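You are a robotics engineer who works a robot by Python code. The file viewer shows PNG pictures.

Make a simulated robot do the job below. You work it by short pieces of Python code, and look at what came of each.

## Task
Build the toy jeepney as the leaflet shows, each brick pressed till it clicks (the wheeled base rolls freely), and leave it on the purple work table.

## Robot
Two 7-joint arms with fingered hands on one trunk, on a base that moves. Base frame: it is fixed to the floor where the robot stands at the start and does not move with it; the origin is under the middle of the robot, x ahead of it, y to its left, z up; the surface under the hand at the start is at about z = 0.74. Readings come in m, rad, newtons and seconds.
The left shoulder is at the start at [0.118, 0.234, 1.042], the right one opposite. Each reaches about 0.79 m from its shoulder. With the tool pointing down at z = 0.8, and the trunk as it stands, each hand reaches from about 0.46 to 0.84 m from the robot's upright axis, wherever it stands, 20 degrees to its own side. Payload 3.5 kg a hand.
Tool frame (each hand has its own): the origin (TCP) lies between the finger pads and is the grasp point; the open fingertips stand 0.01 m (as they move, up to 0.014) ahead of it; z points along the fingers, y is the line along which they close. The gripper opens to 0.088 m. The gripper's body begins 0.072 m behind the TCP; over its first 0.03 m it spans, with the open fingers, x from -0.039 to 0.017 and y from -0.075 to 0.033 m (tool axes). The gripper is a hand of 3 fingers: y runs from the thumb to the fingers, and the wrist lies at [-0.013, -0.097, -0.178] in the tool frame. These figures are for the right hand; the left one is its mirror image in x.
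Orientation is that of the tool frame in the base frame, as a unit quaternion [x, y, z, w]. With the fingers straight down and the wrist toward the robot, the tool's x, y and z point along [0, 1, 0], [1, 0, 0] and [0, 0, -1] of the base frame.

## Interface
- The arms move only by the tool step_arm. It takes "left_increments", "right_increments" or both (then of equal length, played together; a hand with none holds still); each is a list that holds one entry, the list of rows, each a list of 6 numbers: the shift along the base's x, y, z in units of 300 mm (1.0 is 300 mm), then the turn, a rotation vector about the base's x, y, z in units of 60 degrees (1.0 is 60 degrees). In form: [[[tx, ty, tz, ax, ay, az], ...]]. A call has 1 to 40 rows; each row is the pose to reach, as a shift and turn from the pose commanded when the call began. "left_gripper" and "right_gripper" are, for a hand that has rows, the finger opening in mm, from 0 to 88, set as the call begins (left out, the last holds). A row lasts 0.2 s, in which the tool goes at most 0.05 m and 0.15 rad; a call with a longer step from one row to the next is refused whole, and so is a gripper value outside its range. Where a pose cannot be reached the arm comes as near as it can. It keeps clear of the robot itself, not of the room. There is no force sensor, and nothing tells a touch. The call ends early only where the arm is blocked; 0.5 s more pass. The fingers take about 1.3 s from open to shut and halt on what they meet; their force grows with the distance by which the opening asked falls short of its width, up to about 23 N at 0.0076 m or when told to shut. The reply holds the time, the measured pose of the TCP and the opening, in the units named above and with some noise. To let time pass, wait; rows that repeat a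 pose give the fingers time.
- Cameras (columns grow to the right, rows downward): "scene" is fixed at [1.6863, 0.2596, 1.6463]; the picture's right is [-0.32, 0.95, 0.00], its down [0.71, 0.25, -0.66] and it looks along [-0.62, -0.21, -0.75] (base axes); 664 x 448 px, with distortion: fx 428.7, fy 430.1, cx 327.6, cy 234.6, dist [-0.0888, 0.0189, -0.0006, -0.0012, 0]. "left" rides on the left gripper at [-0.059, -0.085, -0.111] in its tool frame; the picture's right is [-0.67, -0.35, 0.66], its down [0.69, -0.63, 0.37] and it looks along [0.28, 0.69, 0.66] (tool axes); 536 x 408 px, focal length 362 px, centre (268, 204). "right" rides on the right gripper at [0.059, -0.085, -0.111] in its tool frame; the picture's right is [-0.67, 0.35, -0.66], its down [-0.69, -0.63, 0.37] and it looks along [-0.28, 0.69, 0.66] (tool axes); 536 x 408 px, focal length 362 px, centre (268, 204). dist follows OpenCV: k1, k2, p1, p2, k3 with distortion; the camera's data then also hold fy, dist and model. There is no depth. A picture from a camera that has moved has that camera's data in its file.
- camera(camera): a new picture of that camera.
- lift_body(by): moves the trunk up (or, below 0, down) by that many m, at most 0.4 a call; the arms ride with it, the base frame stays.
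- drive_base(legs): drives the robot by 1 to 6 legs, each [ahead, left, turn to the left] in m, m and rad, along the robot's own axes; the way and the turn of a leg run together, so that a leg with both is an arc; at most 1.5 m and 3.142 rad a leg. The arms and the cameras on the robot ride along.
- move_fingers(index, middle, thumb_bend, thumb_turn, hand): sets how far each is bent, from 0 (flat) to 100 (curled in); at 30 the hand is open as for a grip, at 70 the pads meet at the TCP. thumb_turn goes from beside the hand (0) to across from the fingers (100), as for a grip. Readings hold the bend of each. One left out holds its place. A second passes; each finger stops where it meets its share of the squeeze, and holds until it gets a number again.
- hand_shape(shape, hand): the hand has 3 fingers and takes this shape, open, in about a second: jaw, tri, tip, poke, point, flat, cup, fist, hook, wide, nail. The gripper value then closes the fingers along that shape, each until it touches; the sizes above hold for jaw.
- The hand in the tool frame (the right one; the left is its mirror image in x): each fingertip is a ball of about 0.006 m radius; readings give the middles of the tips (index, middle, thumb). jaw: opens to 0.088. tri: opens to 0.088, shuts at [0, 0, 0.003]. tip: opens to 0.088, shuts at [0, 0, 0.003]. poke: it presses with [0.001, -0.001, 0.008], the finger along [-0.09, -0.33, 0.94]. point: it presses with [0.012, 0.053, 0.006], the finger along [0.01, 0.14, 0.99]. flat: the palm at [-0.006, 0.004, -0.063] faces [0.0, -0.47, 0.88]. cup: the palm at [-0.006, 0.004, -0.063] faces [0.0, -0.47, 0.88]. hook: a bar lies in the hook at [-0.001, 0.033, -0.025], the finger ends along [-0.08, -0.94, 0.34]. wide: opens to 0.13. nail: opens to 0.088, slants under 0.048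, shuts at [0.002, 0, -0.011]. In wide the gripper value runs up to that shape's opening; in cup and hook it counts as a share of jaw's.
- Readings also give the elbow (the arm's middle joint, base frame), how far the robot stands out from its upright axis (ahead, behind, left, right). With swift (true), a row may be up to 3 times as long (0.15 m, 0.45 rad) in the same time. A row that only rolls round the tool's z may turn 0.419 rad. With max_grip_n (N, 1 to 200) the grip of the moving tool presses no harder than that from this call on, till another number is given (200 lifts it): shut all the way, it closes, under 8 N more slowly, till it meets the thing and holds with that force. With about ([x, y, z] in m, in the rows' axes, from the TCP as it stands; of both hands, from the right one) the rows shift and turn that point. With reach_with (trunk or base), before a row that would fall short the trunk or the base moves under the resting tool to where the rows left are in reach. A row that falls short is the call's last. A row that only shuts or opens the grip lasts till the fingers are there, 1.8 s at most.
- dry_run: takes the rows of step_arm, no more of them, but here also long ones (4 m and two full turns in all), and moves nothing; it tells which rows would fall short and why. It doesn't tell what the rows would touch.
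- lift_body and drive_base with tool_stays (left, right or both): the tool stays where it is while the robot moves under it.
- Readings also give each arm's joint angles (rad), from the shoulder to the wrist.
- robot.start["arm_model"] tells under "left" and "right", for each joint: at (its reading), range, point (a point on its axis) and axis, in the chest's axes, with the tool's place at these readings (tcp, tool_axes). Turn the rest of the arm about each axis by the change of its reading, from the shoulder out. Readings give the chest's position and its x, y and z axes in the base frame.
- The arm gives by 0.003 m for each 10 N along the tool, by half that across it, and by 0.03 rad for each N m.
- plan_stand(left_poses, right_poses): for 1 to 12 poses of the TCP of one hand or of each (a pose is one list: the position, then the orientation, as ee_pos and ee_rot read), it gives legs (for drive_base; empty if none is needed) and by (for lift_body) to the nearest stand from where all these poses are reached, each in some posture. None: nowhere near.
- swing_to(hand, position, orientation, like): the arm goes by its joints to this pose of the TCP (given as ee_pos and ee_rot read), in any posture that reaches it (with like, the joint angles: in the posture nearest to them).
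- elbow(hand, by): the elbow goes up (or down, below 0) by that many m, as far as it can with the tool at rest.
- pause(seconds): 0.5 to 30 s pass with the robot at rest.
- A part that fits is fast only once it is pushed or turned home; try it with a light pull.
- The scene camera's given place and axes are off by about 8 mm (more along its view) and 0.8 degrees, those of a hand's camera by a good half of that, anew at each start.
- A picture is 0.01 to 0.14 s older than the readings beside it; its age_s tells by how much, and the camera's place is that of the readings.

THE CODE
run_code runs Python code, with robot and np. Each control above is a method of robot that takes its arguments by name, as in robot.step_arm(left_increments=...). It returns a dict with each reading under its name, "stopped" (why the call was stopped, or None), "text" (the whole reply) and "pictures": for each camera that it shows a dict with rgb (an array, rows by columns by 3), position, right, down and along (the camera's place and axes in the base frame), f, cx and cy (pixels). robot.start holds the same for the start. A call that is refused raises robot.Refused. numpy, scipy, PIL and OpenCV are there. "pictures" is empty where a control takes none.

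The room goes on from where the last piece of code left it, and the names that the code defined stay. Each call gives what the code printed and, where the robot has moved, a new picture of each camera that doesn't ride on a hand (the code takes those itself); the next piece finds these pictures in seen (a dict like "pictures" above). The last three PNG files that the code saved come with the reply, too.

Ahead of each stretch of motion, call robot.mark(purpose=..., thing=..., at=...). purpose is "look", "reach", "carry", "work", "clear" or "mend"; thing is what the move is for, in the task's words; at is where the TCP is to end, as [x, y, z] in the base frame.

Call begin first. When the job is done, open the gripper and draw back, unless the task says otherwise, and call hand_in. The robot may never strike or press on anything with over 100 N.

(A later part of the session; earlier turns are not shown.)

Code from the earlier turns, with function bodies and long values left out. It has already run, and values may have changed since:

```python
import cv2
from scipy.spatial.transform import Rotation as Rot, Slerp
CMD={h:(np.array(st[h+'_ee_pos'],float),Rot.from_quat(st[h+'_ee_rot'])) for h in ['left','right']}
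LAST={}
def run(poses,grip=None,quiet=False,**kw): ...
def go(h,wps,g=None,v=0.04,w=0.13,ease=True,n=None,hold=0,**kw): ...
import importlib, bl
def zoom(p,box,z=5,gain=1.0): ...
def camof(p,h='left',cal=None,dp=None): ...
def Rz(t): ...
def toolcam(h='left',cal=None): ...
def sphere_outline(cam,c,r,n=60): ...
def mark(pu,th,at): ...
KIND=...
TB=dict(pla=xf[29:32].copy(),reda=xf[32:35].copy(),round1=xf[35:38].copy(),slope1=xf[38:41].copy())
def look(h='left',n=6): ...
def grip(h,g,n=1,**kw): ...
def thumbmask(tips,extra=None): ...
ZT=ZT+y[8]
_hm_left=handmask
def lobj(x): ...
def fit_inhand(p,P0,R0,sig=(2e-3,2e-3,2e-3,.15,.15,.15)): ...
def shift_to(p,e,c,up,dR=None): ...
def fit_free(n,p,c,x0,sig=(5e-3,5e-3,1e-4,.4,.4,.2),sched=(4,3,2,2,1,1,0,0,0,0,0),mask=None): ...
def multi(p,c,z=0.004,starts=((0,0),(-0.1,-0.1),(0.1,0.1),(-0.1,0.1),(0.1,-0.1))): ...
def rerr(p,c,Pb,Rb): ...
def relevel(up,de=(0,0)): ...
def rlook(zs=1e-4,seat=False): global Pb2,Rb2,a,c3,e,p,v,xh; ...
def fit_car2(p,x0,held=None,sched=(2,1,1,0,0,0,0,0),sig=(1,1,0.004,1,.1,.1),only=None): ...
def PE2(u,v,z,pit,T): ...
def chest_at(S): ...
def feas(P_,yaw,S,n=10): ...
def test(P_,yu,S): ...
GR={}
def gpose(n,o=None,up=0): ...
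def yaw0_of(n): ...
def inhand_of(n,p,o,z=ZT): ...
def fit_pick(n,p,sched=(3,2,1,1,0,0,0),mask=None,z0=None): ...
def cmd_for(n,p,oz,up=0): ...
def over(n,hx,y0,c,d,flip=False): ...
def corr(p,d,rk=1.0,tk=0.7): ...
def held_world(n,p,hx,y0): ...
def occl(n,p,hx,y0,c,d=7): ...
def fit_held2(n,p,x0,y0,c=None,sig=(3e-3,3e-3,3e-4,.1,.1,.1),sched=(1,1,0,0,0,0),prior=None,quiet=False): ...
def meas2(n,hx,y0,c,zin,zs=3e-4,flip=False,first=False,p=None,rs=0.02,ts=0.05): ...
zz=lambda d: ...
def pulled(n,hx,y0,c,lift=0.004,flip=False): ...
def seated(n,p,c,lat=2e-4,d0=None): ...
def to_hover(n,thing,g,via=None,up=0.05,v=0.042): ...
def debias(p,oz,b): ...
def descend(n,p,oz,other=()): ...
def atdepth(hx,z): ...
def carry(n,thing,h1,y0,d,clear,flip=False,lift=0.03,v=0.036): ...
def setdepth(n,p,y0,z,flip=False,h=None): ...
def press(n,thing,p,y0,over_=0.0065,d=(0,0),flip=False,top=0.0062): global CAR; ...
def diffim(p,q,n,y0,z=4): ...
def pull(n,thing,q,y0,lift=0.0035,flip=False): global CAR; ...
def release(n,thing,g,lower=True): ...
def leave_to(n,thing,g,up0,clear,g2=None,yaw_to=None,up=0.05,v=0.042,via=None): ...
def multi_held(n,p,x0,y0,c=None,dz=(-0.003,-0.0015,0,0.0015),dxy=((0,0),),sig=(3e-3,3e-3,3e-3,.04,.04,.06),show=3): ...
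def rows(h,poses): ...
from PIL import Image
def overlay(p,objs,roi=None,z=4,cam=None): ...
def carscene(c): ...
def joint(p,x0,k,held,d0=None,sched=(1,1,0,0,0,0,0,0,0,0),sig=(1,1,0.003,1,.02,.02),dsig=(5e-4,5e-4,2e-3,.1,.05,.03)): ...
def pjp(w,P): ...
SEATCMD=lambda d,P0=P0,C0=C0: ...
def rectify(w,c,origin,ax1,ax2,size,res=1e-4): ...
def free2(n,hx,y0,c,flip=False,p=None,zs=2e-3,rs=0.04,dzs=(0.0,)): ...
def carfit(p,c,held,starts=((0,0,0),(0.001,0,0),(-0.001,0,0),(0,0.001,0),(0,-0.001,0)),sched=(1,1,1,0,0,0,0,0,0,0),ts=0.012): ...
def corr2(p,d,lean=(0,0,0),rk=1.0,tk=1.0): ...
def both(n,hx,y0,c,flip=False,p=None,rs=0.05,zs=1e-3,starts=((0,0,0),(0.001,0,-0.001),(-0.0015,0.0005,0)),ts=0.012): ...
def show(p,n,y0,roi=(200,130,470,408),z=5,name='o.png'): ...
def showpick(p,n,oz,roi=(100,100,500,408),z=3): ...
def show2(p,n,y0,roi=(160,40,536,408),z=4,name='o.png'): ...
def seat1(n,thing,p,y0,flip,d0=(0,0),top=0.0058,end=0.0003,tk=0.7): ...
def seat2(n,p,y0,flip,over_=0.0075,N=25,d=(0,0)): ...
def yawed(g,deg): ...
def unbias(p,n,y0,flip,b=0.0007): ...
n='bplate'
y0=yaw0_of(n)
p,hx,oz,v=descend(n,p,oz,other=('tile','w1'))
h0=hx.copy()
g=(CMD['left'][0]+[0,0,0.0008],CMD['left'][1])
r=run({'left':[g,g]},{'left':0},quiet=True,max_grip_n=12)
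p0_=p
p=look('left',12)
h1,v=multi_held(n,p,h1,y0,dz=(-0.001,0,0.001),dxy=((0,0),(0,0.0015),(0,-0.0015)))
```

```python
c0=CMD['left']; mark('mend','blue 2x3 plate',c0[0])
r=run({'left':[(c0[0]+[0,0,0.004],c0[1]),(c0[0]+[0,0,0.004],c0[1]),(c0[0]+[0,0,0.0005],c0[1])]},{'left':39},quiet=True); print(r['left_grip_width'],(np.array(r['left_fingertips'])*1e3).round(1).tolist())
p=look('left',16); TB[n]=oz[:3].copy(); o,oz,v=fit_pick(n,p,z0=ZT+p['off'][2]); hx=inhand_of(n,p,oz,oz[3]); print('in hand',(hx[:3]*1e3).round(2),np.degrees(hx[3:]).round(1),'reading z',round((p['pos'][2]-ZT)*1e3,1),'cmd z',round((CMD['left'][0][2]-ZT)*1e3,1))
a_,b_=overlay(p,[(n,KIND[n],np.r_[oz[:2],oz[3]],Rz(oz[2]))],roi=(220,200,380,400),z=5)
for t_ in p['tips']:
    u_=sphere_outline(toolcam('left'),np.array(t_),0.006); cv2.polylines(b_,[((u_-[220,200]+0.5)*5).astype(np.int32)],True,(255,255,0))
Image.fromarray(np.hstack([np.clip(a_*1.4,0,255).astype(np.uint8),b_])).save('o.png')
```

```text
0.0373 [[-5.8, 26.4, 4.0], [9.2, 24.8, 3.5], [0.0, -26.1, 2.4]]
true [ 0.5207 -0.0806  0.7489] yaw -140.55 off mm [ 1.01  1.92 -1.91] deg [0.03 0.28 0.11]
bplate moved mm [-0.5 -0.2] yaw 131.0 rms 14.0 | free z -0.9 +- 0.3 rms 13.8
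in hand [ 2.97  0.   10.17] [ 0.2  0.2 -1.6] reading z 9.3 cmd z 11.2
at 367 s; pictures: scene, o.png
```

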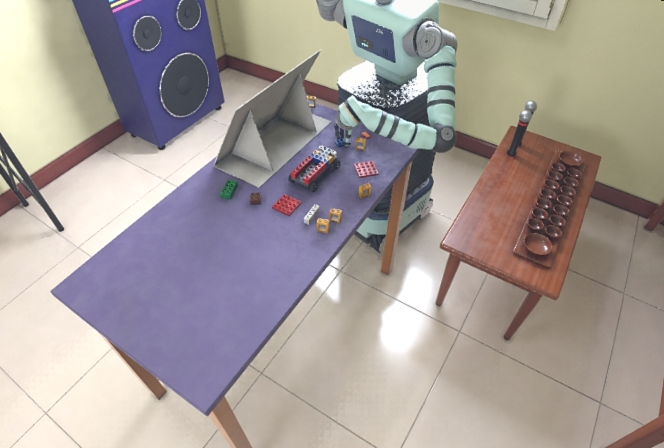

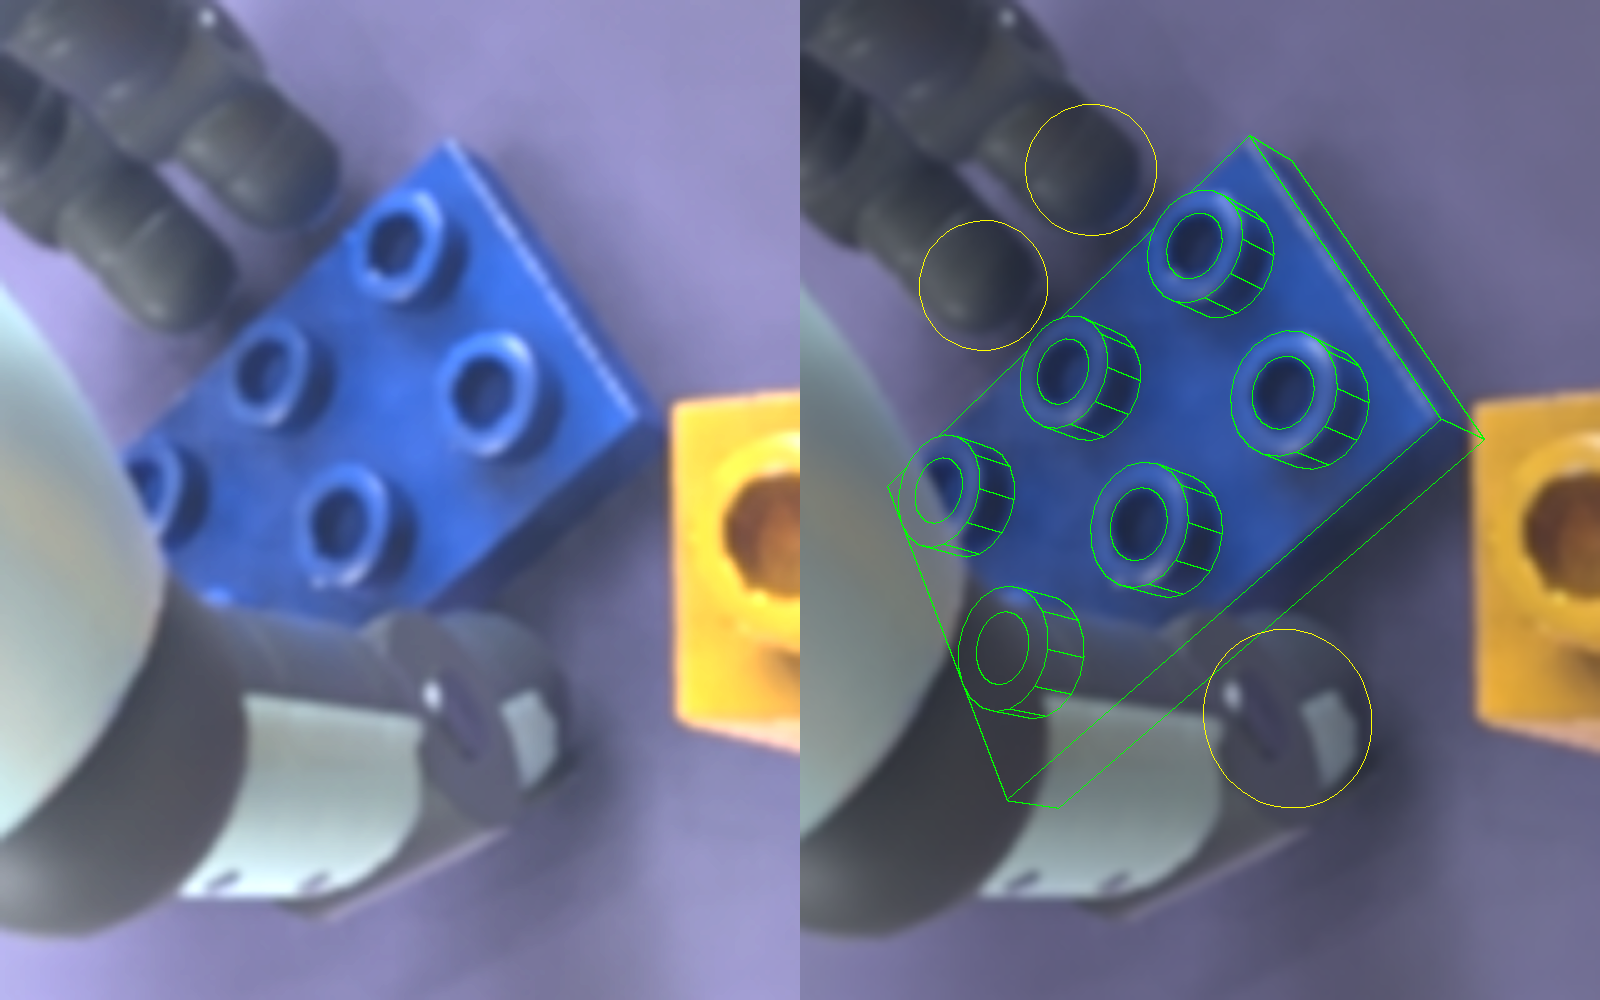

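```python
r=grip('left',0,max_grip_n=4)
p=look('left',16)
h1,v=multi_held(n,p,hx,y0,dz=(-0.001,0,0.001),dxy=((0,0),(0,0.0015),(0,-0.0015)))
def tipshow(p,n,y0,roi=(220,200,380,400),z=5):
    a_,b_=overlay(p,[held_world(n,p,p['hx'],y0)],roi=roi,z=z)
    for t_ in p['tips']:
        u_=sphere_outline(toolcam('left'),np.array(t_),0.006); cv2.polylines(b_,[((u_-roi[:2]+0.5)*z).astype(np.int32)],True,(255,255,0))
    Image.fromarray(np.hstack([np.clip(a_*1.4,0,255).astype(np.uint8),b_])).save('o.png')
p['hx']=h1; tipshow(p,n,y0)
```

```text
w 0.0254 tips [[-4.9, 17.5, 4.3], [8.7, 17.5, 3.0], [-0.2, -21.6, 3.0]] t 368.6
true [ 0.52   -0.0802  0.7511] yaw -140.51 off mm [0.27 2.34 0.24] deg [0.1  0.02 0.15]
  rms 15.4 [ 3.22 -0.53 11.73] [ 0.5  0.5 -1.9]
  rms 15.5 [ 3.2  -0.55 11.72] [ 0.5  0.5 -1.8]
  rms 15.5 [ 3.19 -0.59 11.68] [ 0.5  0.5 -1.9]
at 369 s; pictures: scene, o.png
```

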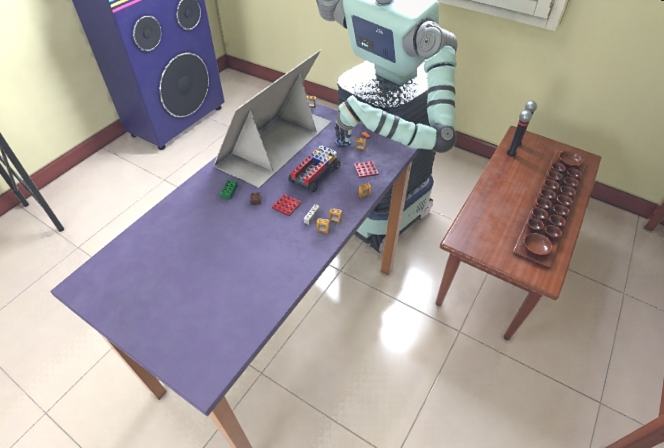

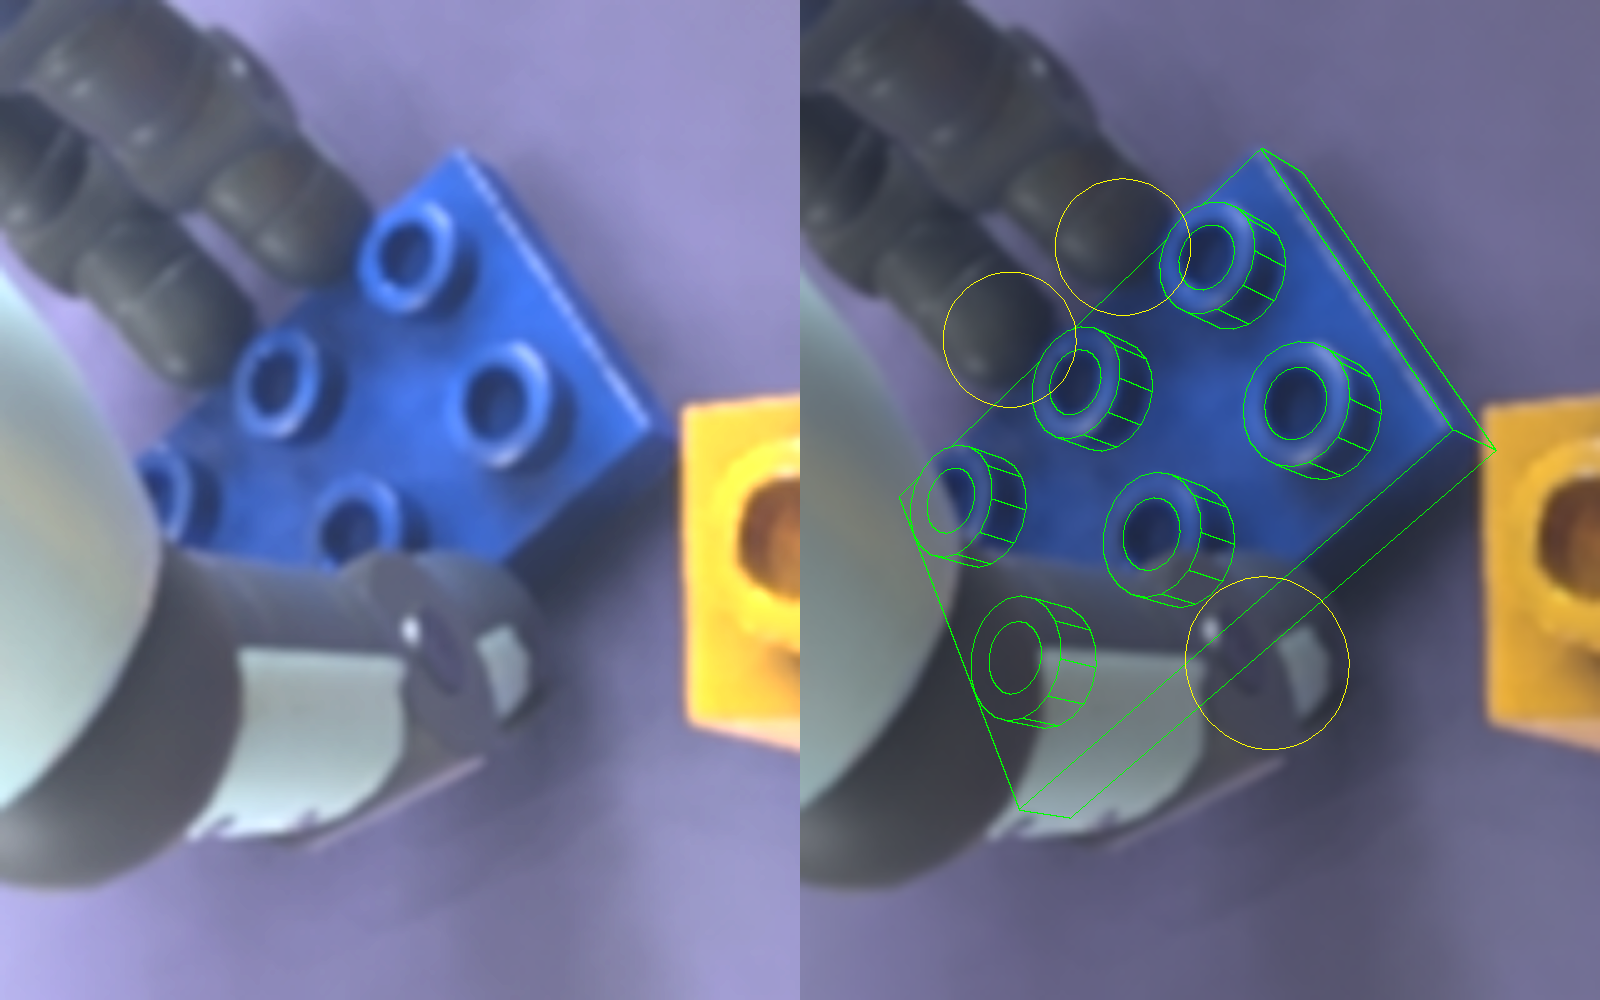

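```python
c0=CMD['left']; r=run({'left':[(c0[0]-[0,0,0.0022],c0[1]),(c0[0]-[0,0,0.0045],c0[1])]},quiet=True); print(r['left_grip_width'],(np.array(r['left_fingertips'])*1e3).round(1).tolist())
p=look('left',16)
h1,v=multi_held(n,p,h1,y0,dz=(-0.004,-0.003,-0.002,-0.001,0),dxy=((0,0),(0,0.0015),(0,-0.0015)))
p['hx']=h1; tipshow(p,n,y0); print('reading depth',(p['pos'][2]-ZT)*1e3)
```

```text
0.0258 [[-4.9, 17.5, 4.3], [8.7, 17.5, 3.0], [-0.1, -21.5, 3.6]]
true [ 0.5203 -0.0814  0.7495] yaw -140.55 off mm [0.61 1.09 3.16] deg [-0.04  0.17  0.11]
  rms 15.5 [ 3.5  -0.37 10.91] [ 0.2  0.7 -1.8]
  rms 15.6 [ 3.28 -0.75 10.43] [ 0.5  0.7 -1.9]
  rms 15.6 [ 3.79  0.05 11.4 ] [-0.2  0.8 -1.8]
reading depth 9.855888959338198
at 369 s; pictures: scene, o.png
```

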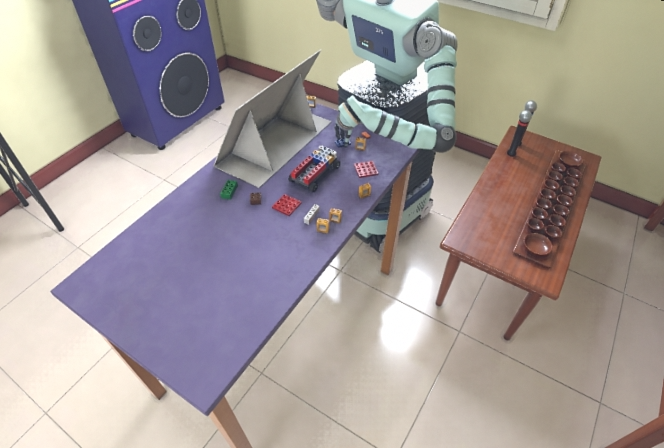

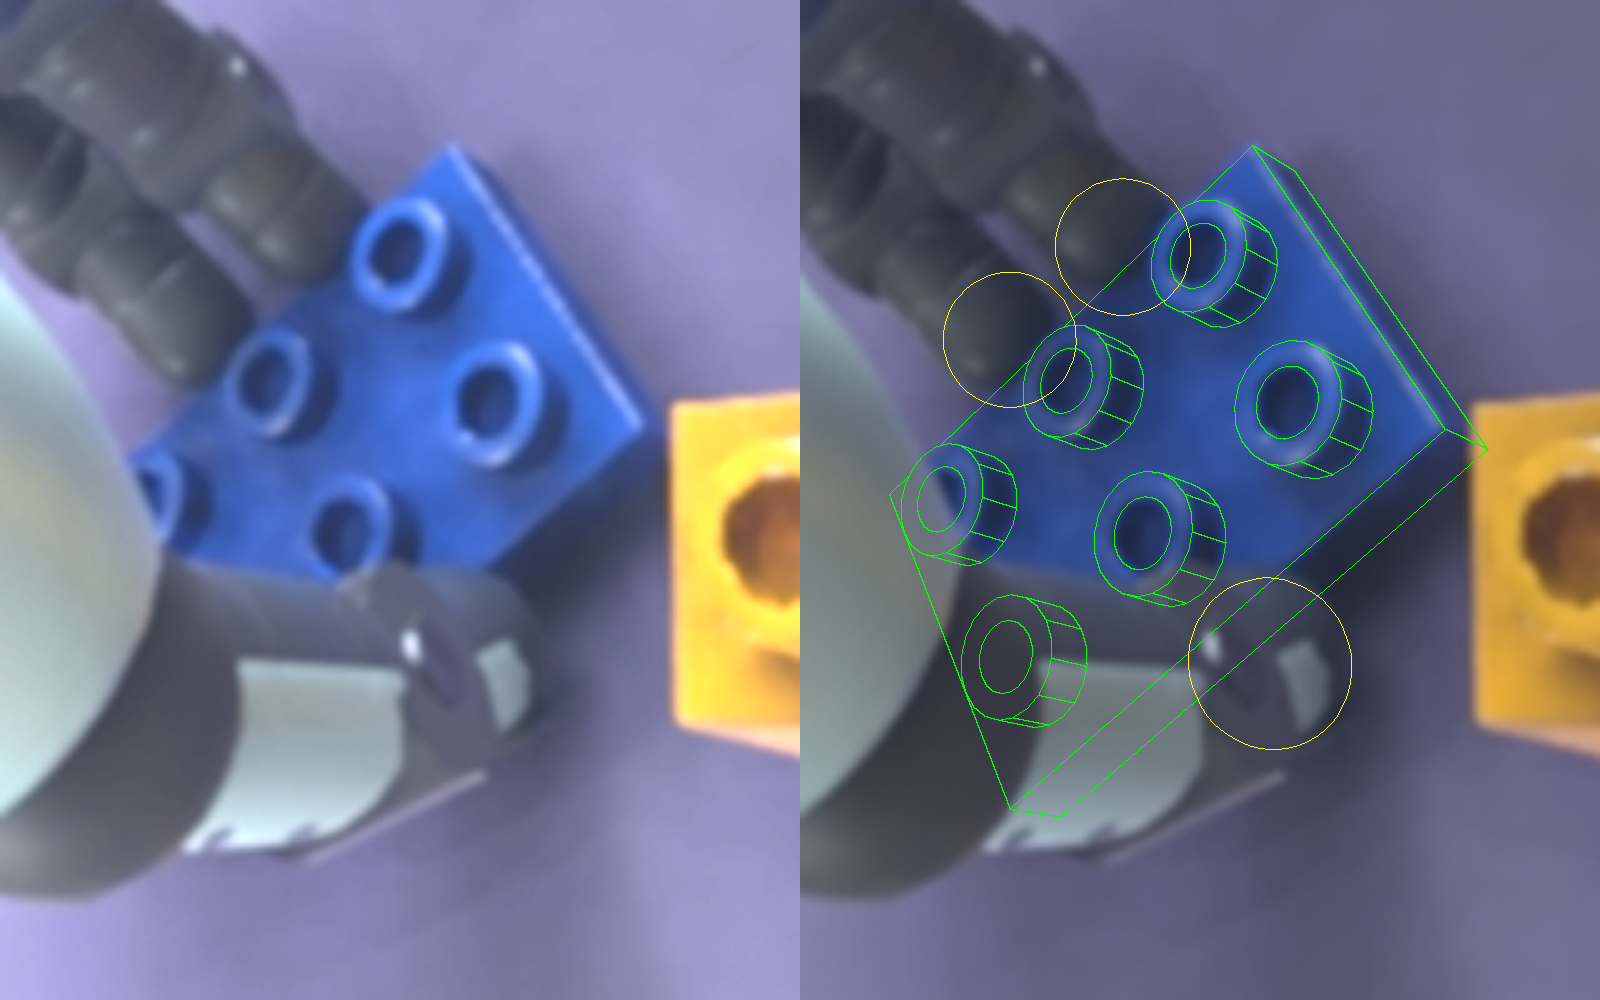

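```python
c0=CMD['left']; r=run({'left':[(c0[0]+[0,0,0.0007],c0[1])]*2},{'left':38},quiet=True); print(r['left_grip_width'],(np.array(r['left_fingertips'])*1e3).round(1).tolist())
p=look('left',16)
h1,v=multi_held(n,p,h1,y0,dz=(-0.005,-0.004,-0.003,-0.002,-0.001),dxy=((0,0),(0,0.0015),(0,-0.0015)))
p['hx']=h1; tipshow(p,n,y0); print('reading depth',(p['pos'][2]-ZT)*1e3,'cmd',(CMD['left'][0][2]-ZT)*1e3)
```

```text
0.0399 [[-5.5, 23.4, 3.5], [9.0, 26.2, 2.3], [-0.5, -27.4, 2.3]]
true [ 0.5203 -0.0816  0.7492] yaw -140.58 off mm [0.54 0.97 2.15] deg [-0.06  0.28  0.07]
  rms 13.2 [ 3.27 -0.16  9.91] [ 0.2  0.4 -1.2]
  rms 13.2 [ 3.36  0.07 10.17] [-0.   0.3 -1.1]
  rms 13.2 [ 3.32 -0.02 10.05] [ 0.   0.4 -1.1]
reading depth 9.546291570061927 cmd 7.398684821671053
at 371 s; pictures: scene, o.png
```

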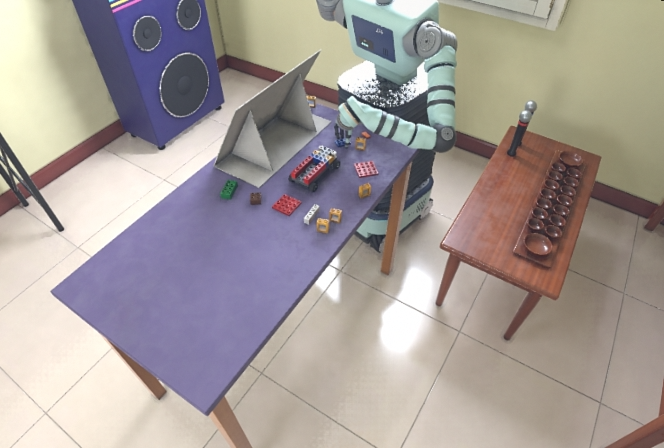

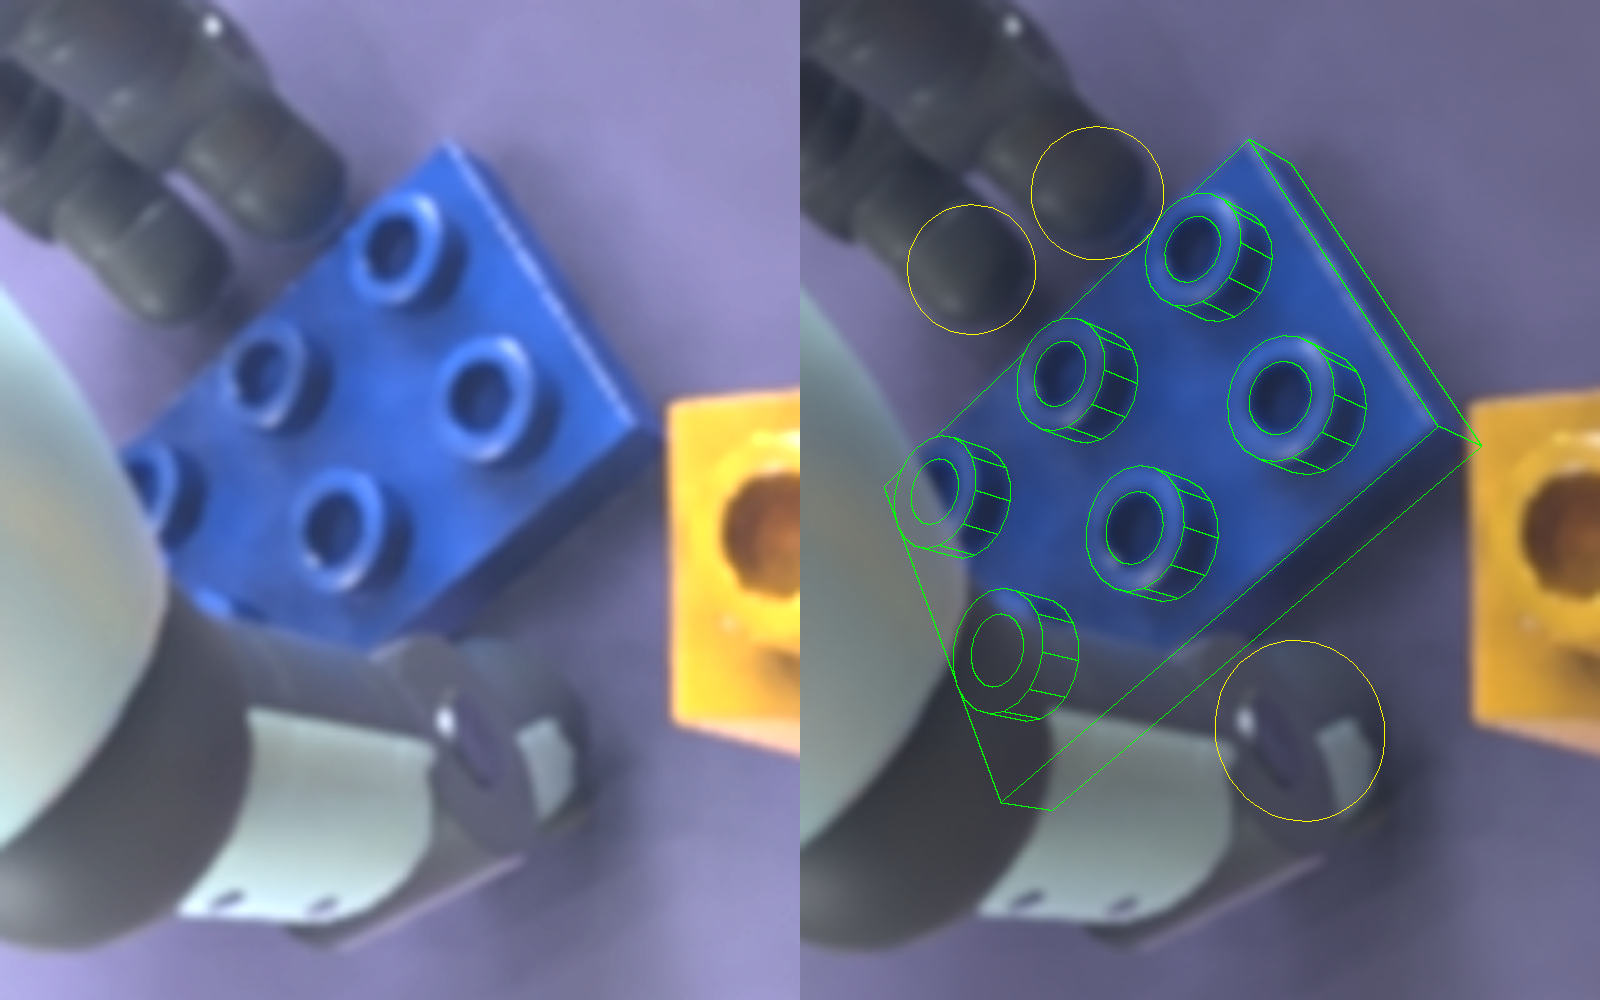

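```python
c0=CMD['left']; r=go('left',[(c0[0]+[0,0,0.017],c0[1])],n=1,quiet=True)
r=robot.hand_shape(shape='nail',hand='left'); LAST['r']=r; print(r['left_grip_width'],(np.array(r['left_fingertips'])*1e3).round(1).tolist(),r['clock'])
r=grip('left',41)
p=look('left',16)
im=zoom(p,(0,60,440,408),3,1.3).copy()
for t_ in p['tips']:
    u_=sphere_outline(toolcam('left'),np.array(t_),0.006); cv2.polylines(im,[((u_-[0,60]+0.5)*3).astype(np.int32)],True,(255,255,0))
Image.fromarray(im).save('o.png'); print(r['text'])
```

```text
0.0767 [[0.1, 49.1, 1.7], [8.1, -2.6, -35.8], [-0.8, -47.0, 2.2]] 372.6
w 0.0413 tips [[-1.1, 26.2, -10.6], [8.1, -3.2, -40.5], [-0.3, -26.9, -11.7]] t 374.8
true [ 0.5206 -0.0804  0.7631] yaw -140.58 off mm [ 0.9   2.18 -0.9 ] deg [0.1  0.15 0.08]
clock: 374.8
left_ee_pos: [0.5207, -0.0798, 0.7641]
left_ee_rot: [0.904, -0.428, -0.002, 0.0]
left_grip_width: 0.0413
left_shape: nail
left_bend: [59.0, 93.0, 38.0, 100.0]
left_fingertips: [[-0.0011, 0.0262, -0.0106], [0.0081, -0.0032, -0.0405], [-0.0003, -0.0269, -0.0117]]
left_joint angles: [0.815, 0.817, -0.524, 2.03, 2.154, -1.855, -0.33]
left_elbow: [0.5463, 0.2425, 0.8612]
right_ee_pos: [0.2287, -0.5926, 1.0947]
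right_ee_rot: [0.931, 0.365, -0.001, 0.002]
right_grip_width: 0.0398
right_shape: jaw
right_bend: [52.0, 52.0, 50.0, 100.0]
right_fingertips: [[0.0057, 0.0261, 0.003], [-0.0106, 0.0266, 0.0028], [0.0008, -0.0266, 0.0015]]
right_joint angles: [1.342, 2.503, -0.777, 2.042, -1.545, 1.37, -3.012]
right_elbow: [-0.1064, -0.4092, 1.2079]
left joints allow a turn about the tool's z of: [3.84, -2.443]
trunk travel left (down, up): [-0.129, 0.326]
robot x, y, heading: [0.1042, -0.0015, -0.475]
stands out: [0.51, 0.253, 0.492, 0.532]
chest position: [0.1557, -0.0264, 1.0425]
chest axes: [[0.8539, -0.4399, -0.2781], [0.4581, 0.8889, 0.0006], [0.2469, -0.128, 0.9606]]
at 375 s; pictures: scene, o.png
```

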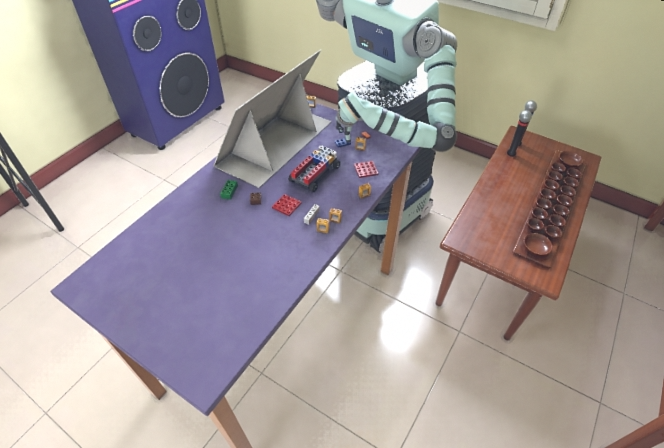

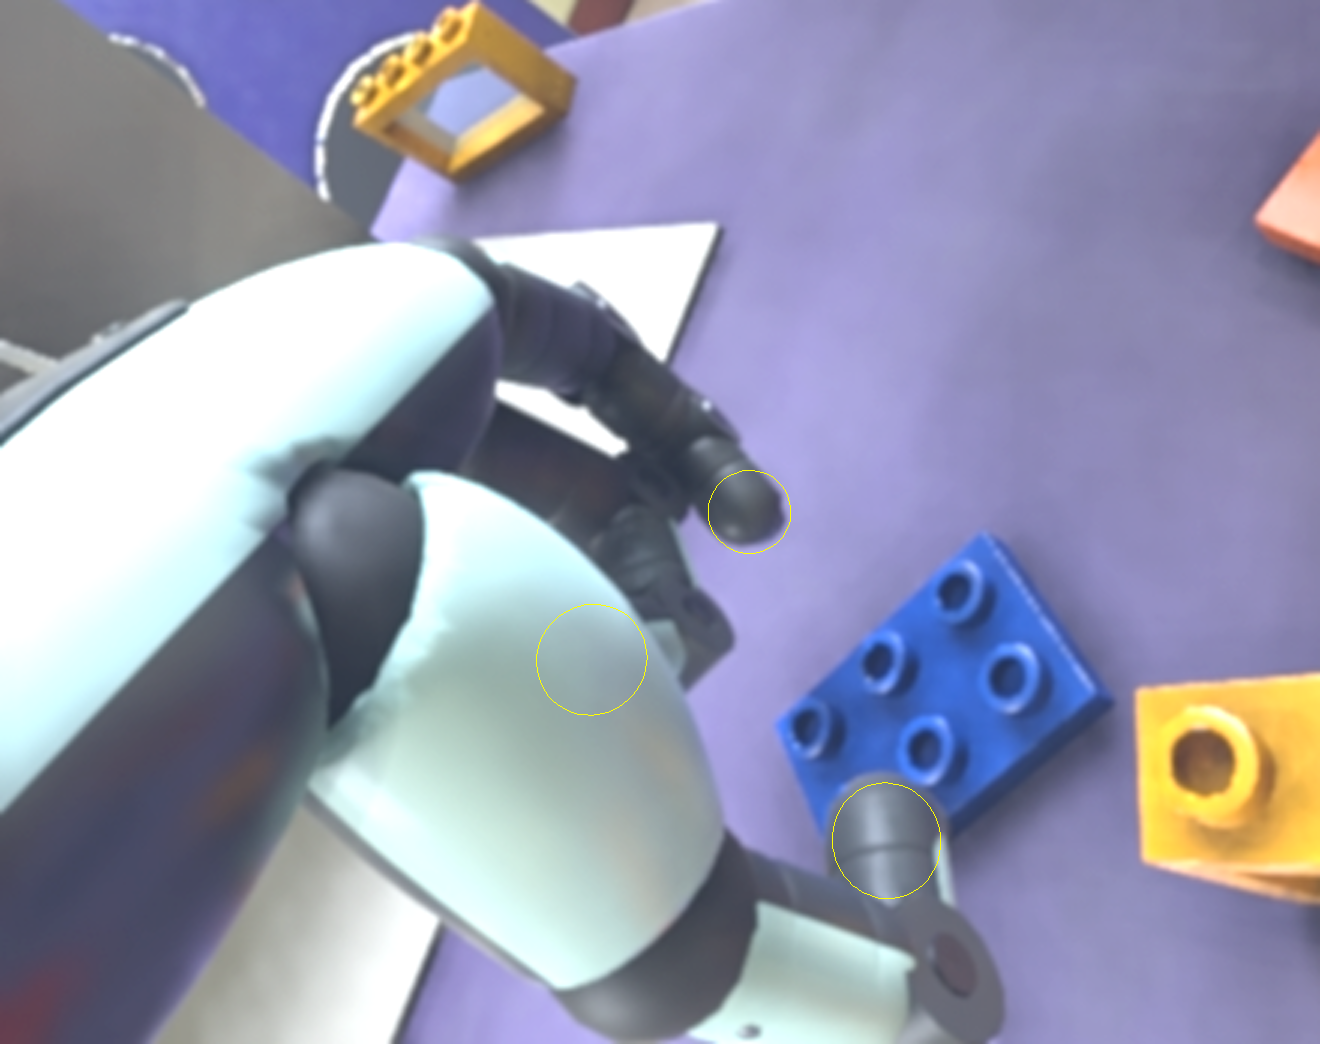

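```python
c0=CMD['left']; dxy=p['R'].apply([0.0040,0.0003,0]); R1=Rot.from_euler('z',1.1,degrees=True)*c0[1]
t=np.r_[(c0[0]+dxy)[:2],ZT-0.0048]; mark('reach','blue 2x3 plate',t)
r=run({'left':[(t+[0,0,0.014],R1),(t+[0,0,0.004],R1),(t,R1)]},quiet=True); print(r['left_grip_width'],(np.array(r['left_fingertips'])*1e3).round(1).tolist())
p=look('left',16); print('reading depth',(p['pos'][2]-ZT)*1e3)
def tips_im(p,roi=(150,150,400,408),z=5,objs=None):
    im=zoom(p,roi,z,1.3).copy()
    if objs:
        lab=bl.render(camof(p),objs,roi,{},z); e=np.zeros(lab.shape,bool); e[1:]|=lab[1:]!=lab[:-1]; e[:,1:]|=lab[:,1:]!=lab[:,:-1]; im[e]=(0,255,0)
    for t_ in p['tips']:
        u_=sphere_outline(toolcam('left'),np.array(t_),0.006); cv2.polylines(im,[((u_-roi[:2]+0.5)*z).astype(np.int32)],True,(255,255,0))
    Image.fromarray(im).save('o.png')
tips_im(p)
```

```text
0.0418 [[-1.1, 26.2, -10.6], [6.4, -2.8, -39.6], [-0.1, -26.7, -11.6]]
true [ 0.5237 -0.084   0.7338] yaw -139.52 off mm [ 1.66  1.86 -1.05] deg [0.06 0.3  0.04]
reading depth -5.852626383538895
at 376 s; pictures: scene, o.png
```

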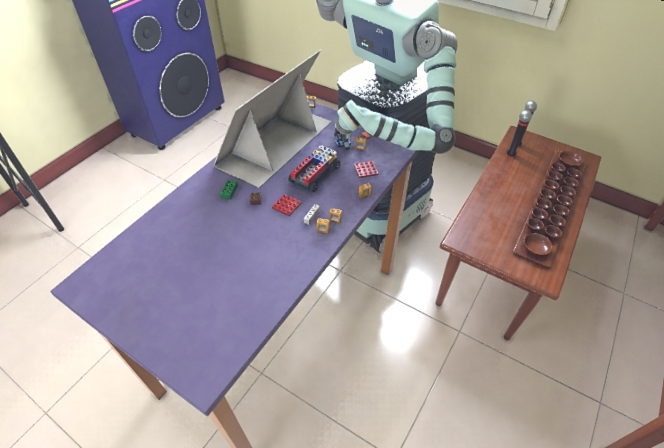

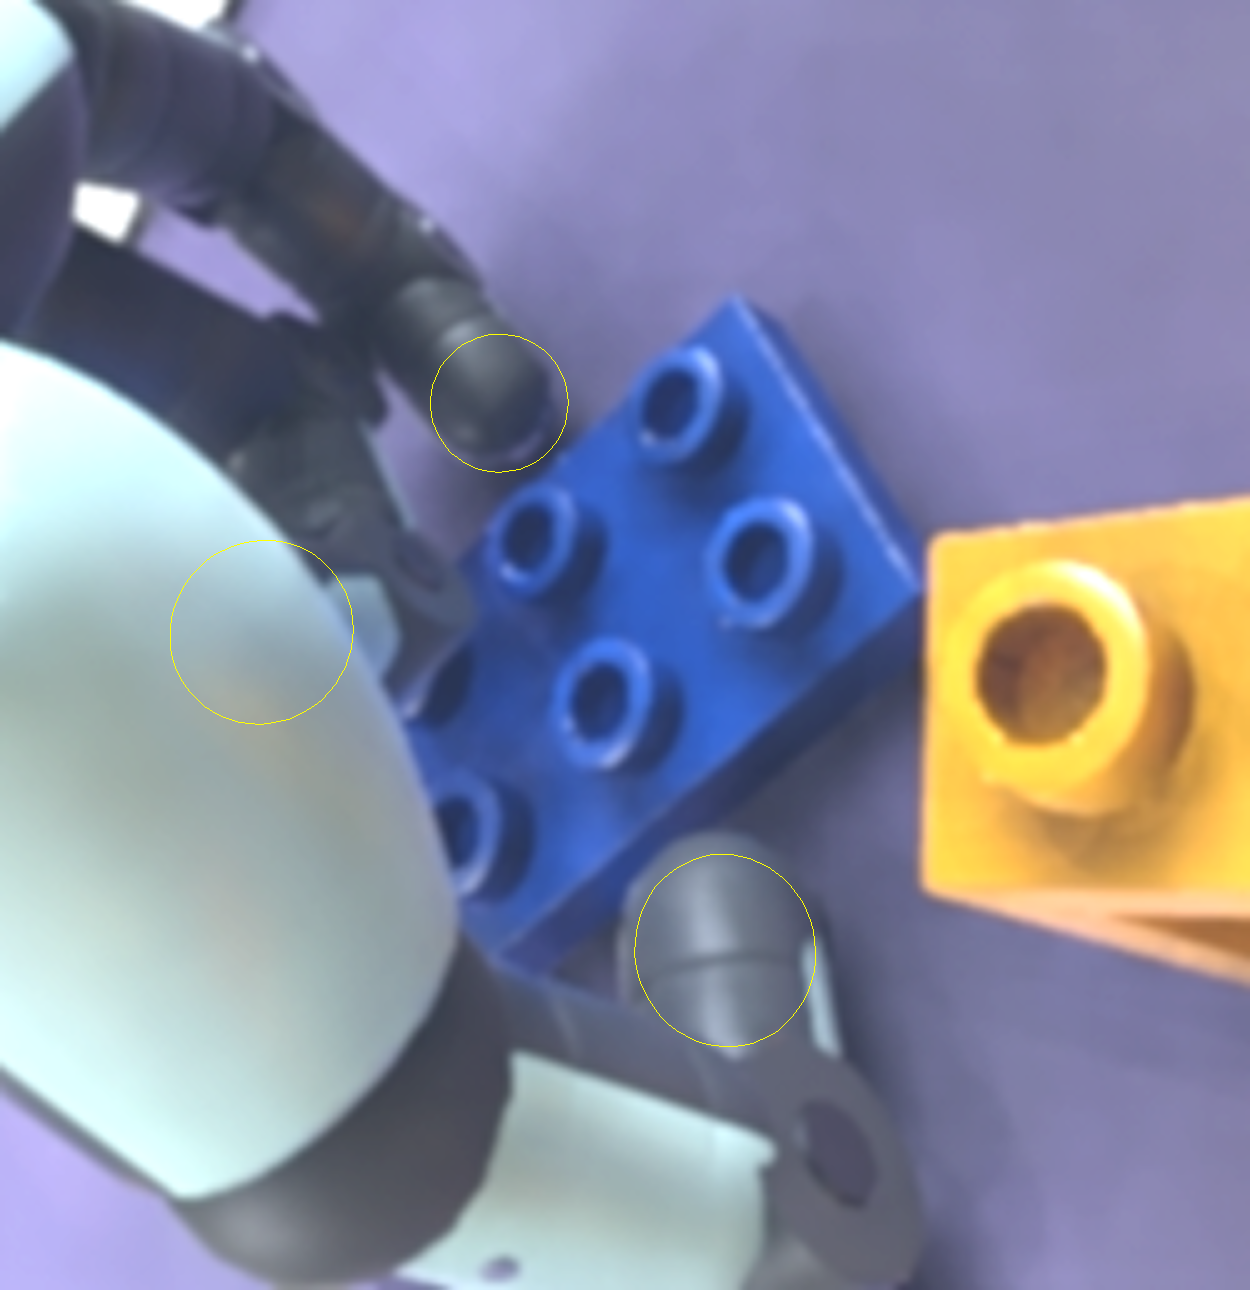

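```python
_thumb_jaw=thumbmask; _hm_jaw=_hm_left
def nailmask(tips,extra=None,thumb_only=False):
    m=np.ones((408,536),np.uint8); tc=toolcam('left'); T=np.array(tips[2]); I=np.array(tips[0]); k=np.clip((0.0267+T[1])/0.012,-0.5,2)
    cv2.fillPoly(m,[np.array([(0,195),(60,162),(115,140),(150,138),(165,150),(166,215),(185,228),(208,255+0*k),(226,280),(240,312),(245,335-8*k),(270,345-18*k),(300,352-20*k),(335,385-20*k),(338,408),(0,408)],np.int32)],0)
    u=bl.proj3(tc,T)[0]; P_=np.vstack([sphere_outline(tc,T,0.0082),u+np.array([[-18,25],[28,22],[44,50],[0,50]])]); cv2.fillConvexPoly(m,cv2.convexHull(P_.round().astype(np.int32)),0)
    cv2.fillPoly(m,[np.array([(160,150),(195,215),(222,215),(232,250),(248,268),(246,280),(228,294),(160,230)],np.int32)],0)
    if not thumb_only or True:
        P_=np.vstack([[(160,140),(205,152+4*k),(165,195),(215,215)],sphere_outline(tc,I,0.0063),bl.proj3(tc,I)[0]+np.array([[-5,-34]])]); cv2.fillConvexPoly(m,cv2.convexHull(P_.round().astype(np.int32)),0)
    for e in extra or []: cv2.fillPoly(m,[np.array(e,np.int32)],0)
    return m>0
isnail=lambda tips: tips[1][2]<-0.02 and tips[0][2]<-0.004
def thumbmask(tips,extra=None): return nailmask(tips,extra,True) if isnail(tips) else _thumb_jaw(tips,extra)
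def _hm_left(tips,h='left',extra=None): return nailmask(tips,extra) if isnail(tips) else _hm_jaw(tips,h,extra)
h0=np.array([-0.0007,0,-0.005,0,0,0])
h1,v=multi_held(n,p,h0,y0,dz=(-0.001,0,0.001),dxy=((0,0),(0,0.0015),(0,-0.0015)))
if abs(h1[0]+0.0007)>0.002 or abs(h1[1])>0.003: raise SystemExit
r=grip('left',0,max_grip_n=5)
p=look('left',16); print('reading depth',(p['pos'][2]-ZT)*1e3)
h1,v=multi_held(n,p,h1,y0,dz=(-0.002,-0.001,0,0.001),dxy=((0,0),(0,0.0015),(0,-0.0015)),sig=(3e-3,3e-3,3e-3,.15,.15,.1))
p['hx']=h1; tips_im(p,objs=[held_world(n,p,h1,y0)])
```

```text
rms 20.3 [ 1.73  3.03 -1.02] [-1.5  2.6 -1.2]
  rms 20.4 [ 1.28  2.62 -1.67] [-1.5  2.5 -1.3]
  rms 20.5 [ 0.77  2.25 -2.14] [-1.2  1.8 -0.8]
Traceback (most recent call last):
  File "code272", line 16, in <module>
    if abs(h1[0]+0.0007)>0.002 or abs(h1[1])>0.003: raise SystemExit
                                                    ^^^^^^^^^^^^^^^^
SystemExit
at 376 s; pictures: none, as the robot has not moved
```

```python
p['xm']=[[(331,250),(536,230),(536,408),(400,352),(331,331)]]
h1,v=multi_held(n,p,h0,y0,dz=(-0.001,0,0.001,0.003),dxy=((0,0),(0.001,0.0015)),sig=(5e-3,5e-3,5e-3,.01,.01,.06),show=4)
p['hx']=h1; im=tips_im(p,objs=[held_world(n,p,h1,y0)])
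im=np.array(Image.open('o.png')); m=cv2.resize(thumbmask(p['tips'],p['xm'])[150:408,150:400].astype(np.uint8),None,fx=5,fy=5,interpolation=0); im[m==0]=(im[m==0]*0.6+np.array([90,0,0])).clip(0,255); Image.fromarray(im).save('o.png')
```

```text
rms 14.0 [-1.09  0.18 -4.56] [0.1 0.2 0. ]
  rms 14.1 [-1.05  0.25 -4.48] [0.  0.2 0. ]
  rms 14.1 [-1.02  0.31 -4.41] [0.  0.2 0.1]
  rms 14.1 [-1.01  0.33 -4.39] [-0.   0.2  0.1]
at 376 s; pictures: o.png
```

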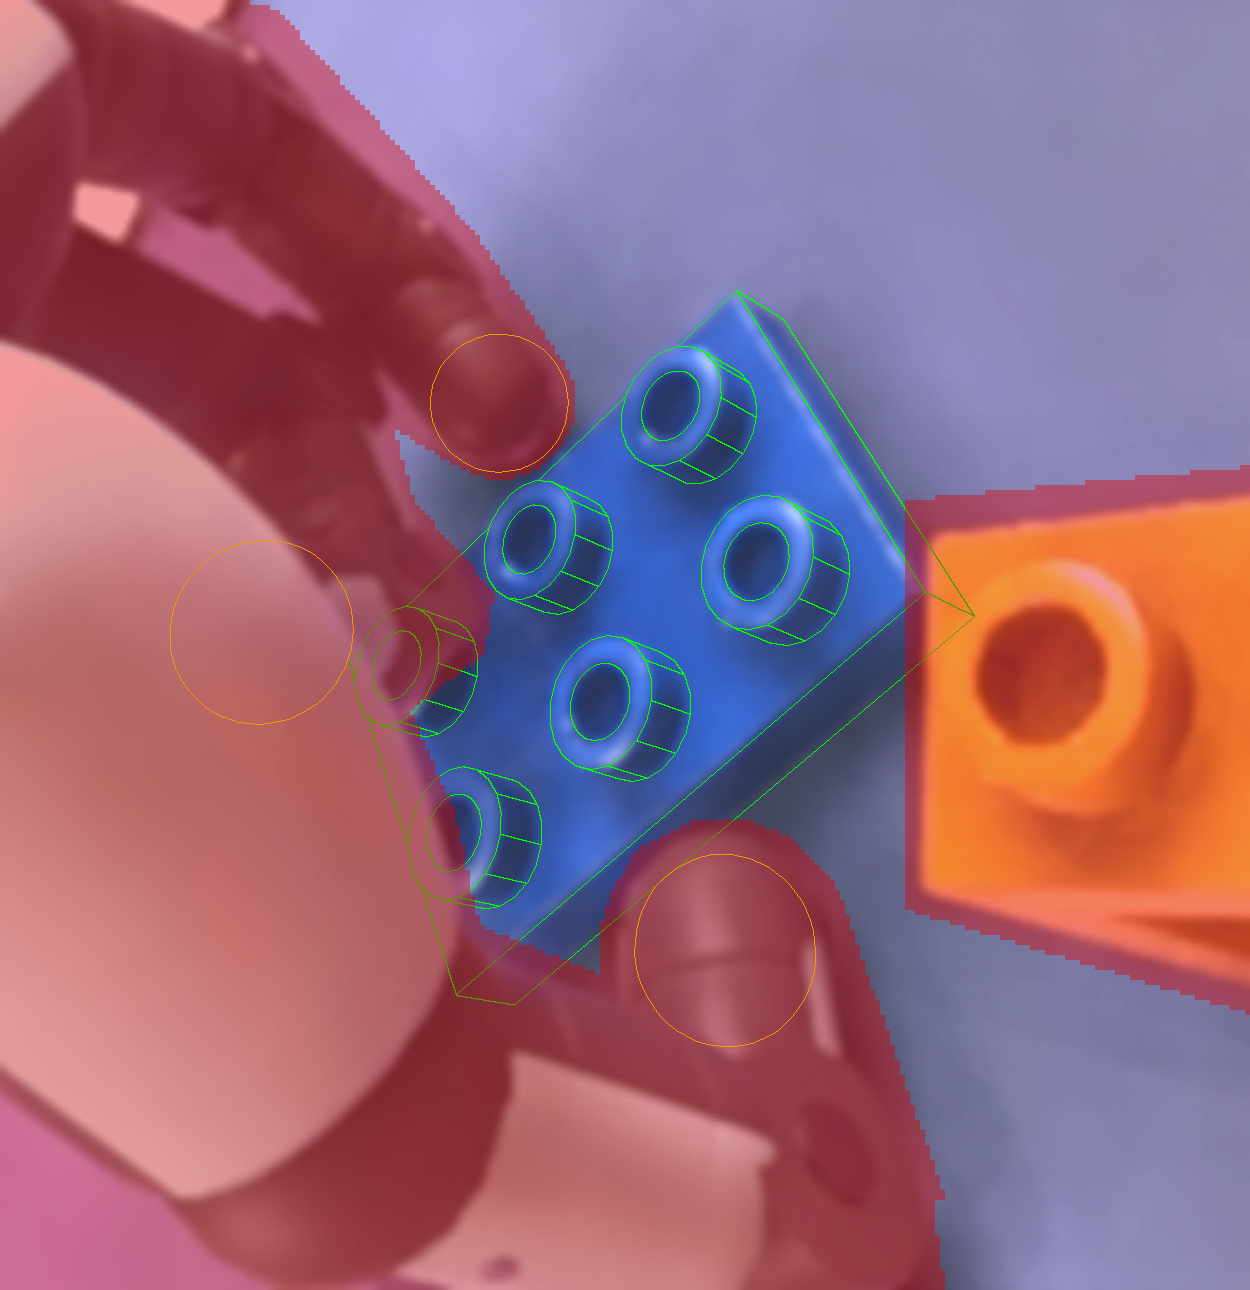

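```python
XM=p['xm']; c0=CMD['left']; go('left',[(c0[0]-[0,0,0.0015],c0[1])],n=1,quiet=True)
r=grip('left',0,max_grip_n=5)
p=look('left',16); p['xm']=XM; print('reading depth',(p['pos'][2]-ZT)*1e3)
h1,v=multi_held(n,p,h1,y0,dz=(-0.002,-0.001,0,0.001),dxy=((0,0),(0,0.0015),(0,-0.0015)),sig=(3e-3,3e-3,3e-3,.15,.15,.1))
p['hx']=h1; tips_im(p,objs=[held_world(n,p,h1,y0)])
```

```text
w 0.0328 tips [[-0.4, 20.0, -10.5], [6.4, -2.8, -39.6], [-1.2, -22.9, -11.9]] t 376.7
true [ 0.522  -0.0846  0.7335] yaw -139.54 off mm [-0.06  1.25  0.16] deg [0.05 0.28 0.01]
reading depth -6.14185903097153
  rms 14.9 [-0.97 -0.13 -5.3 ] [ 0.2  0.6 -0.3]
  rms 14.9 [-1.02 -0.18 -5.34] [ 0.3  0.5 -0.3]
  rms 14.9 [-0.95 -0.07 -5.25] [ 0.2  0.6 -0.3]
at 377 s; pictures: scene, o.png
```

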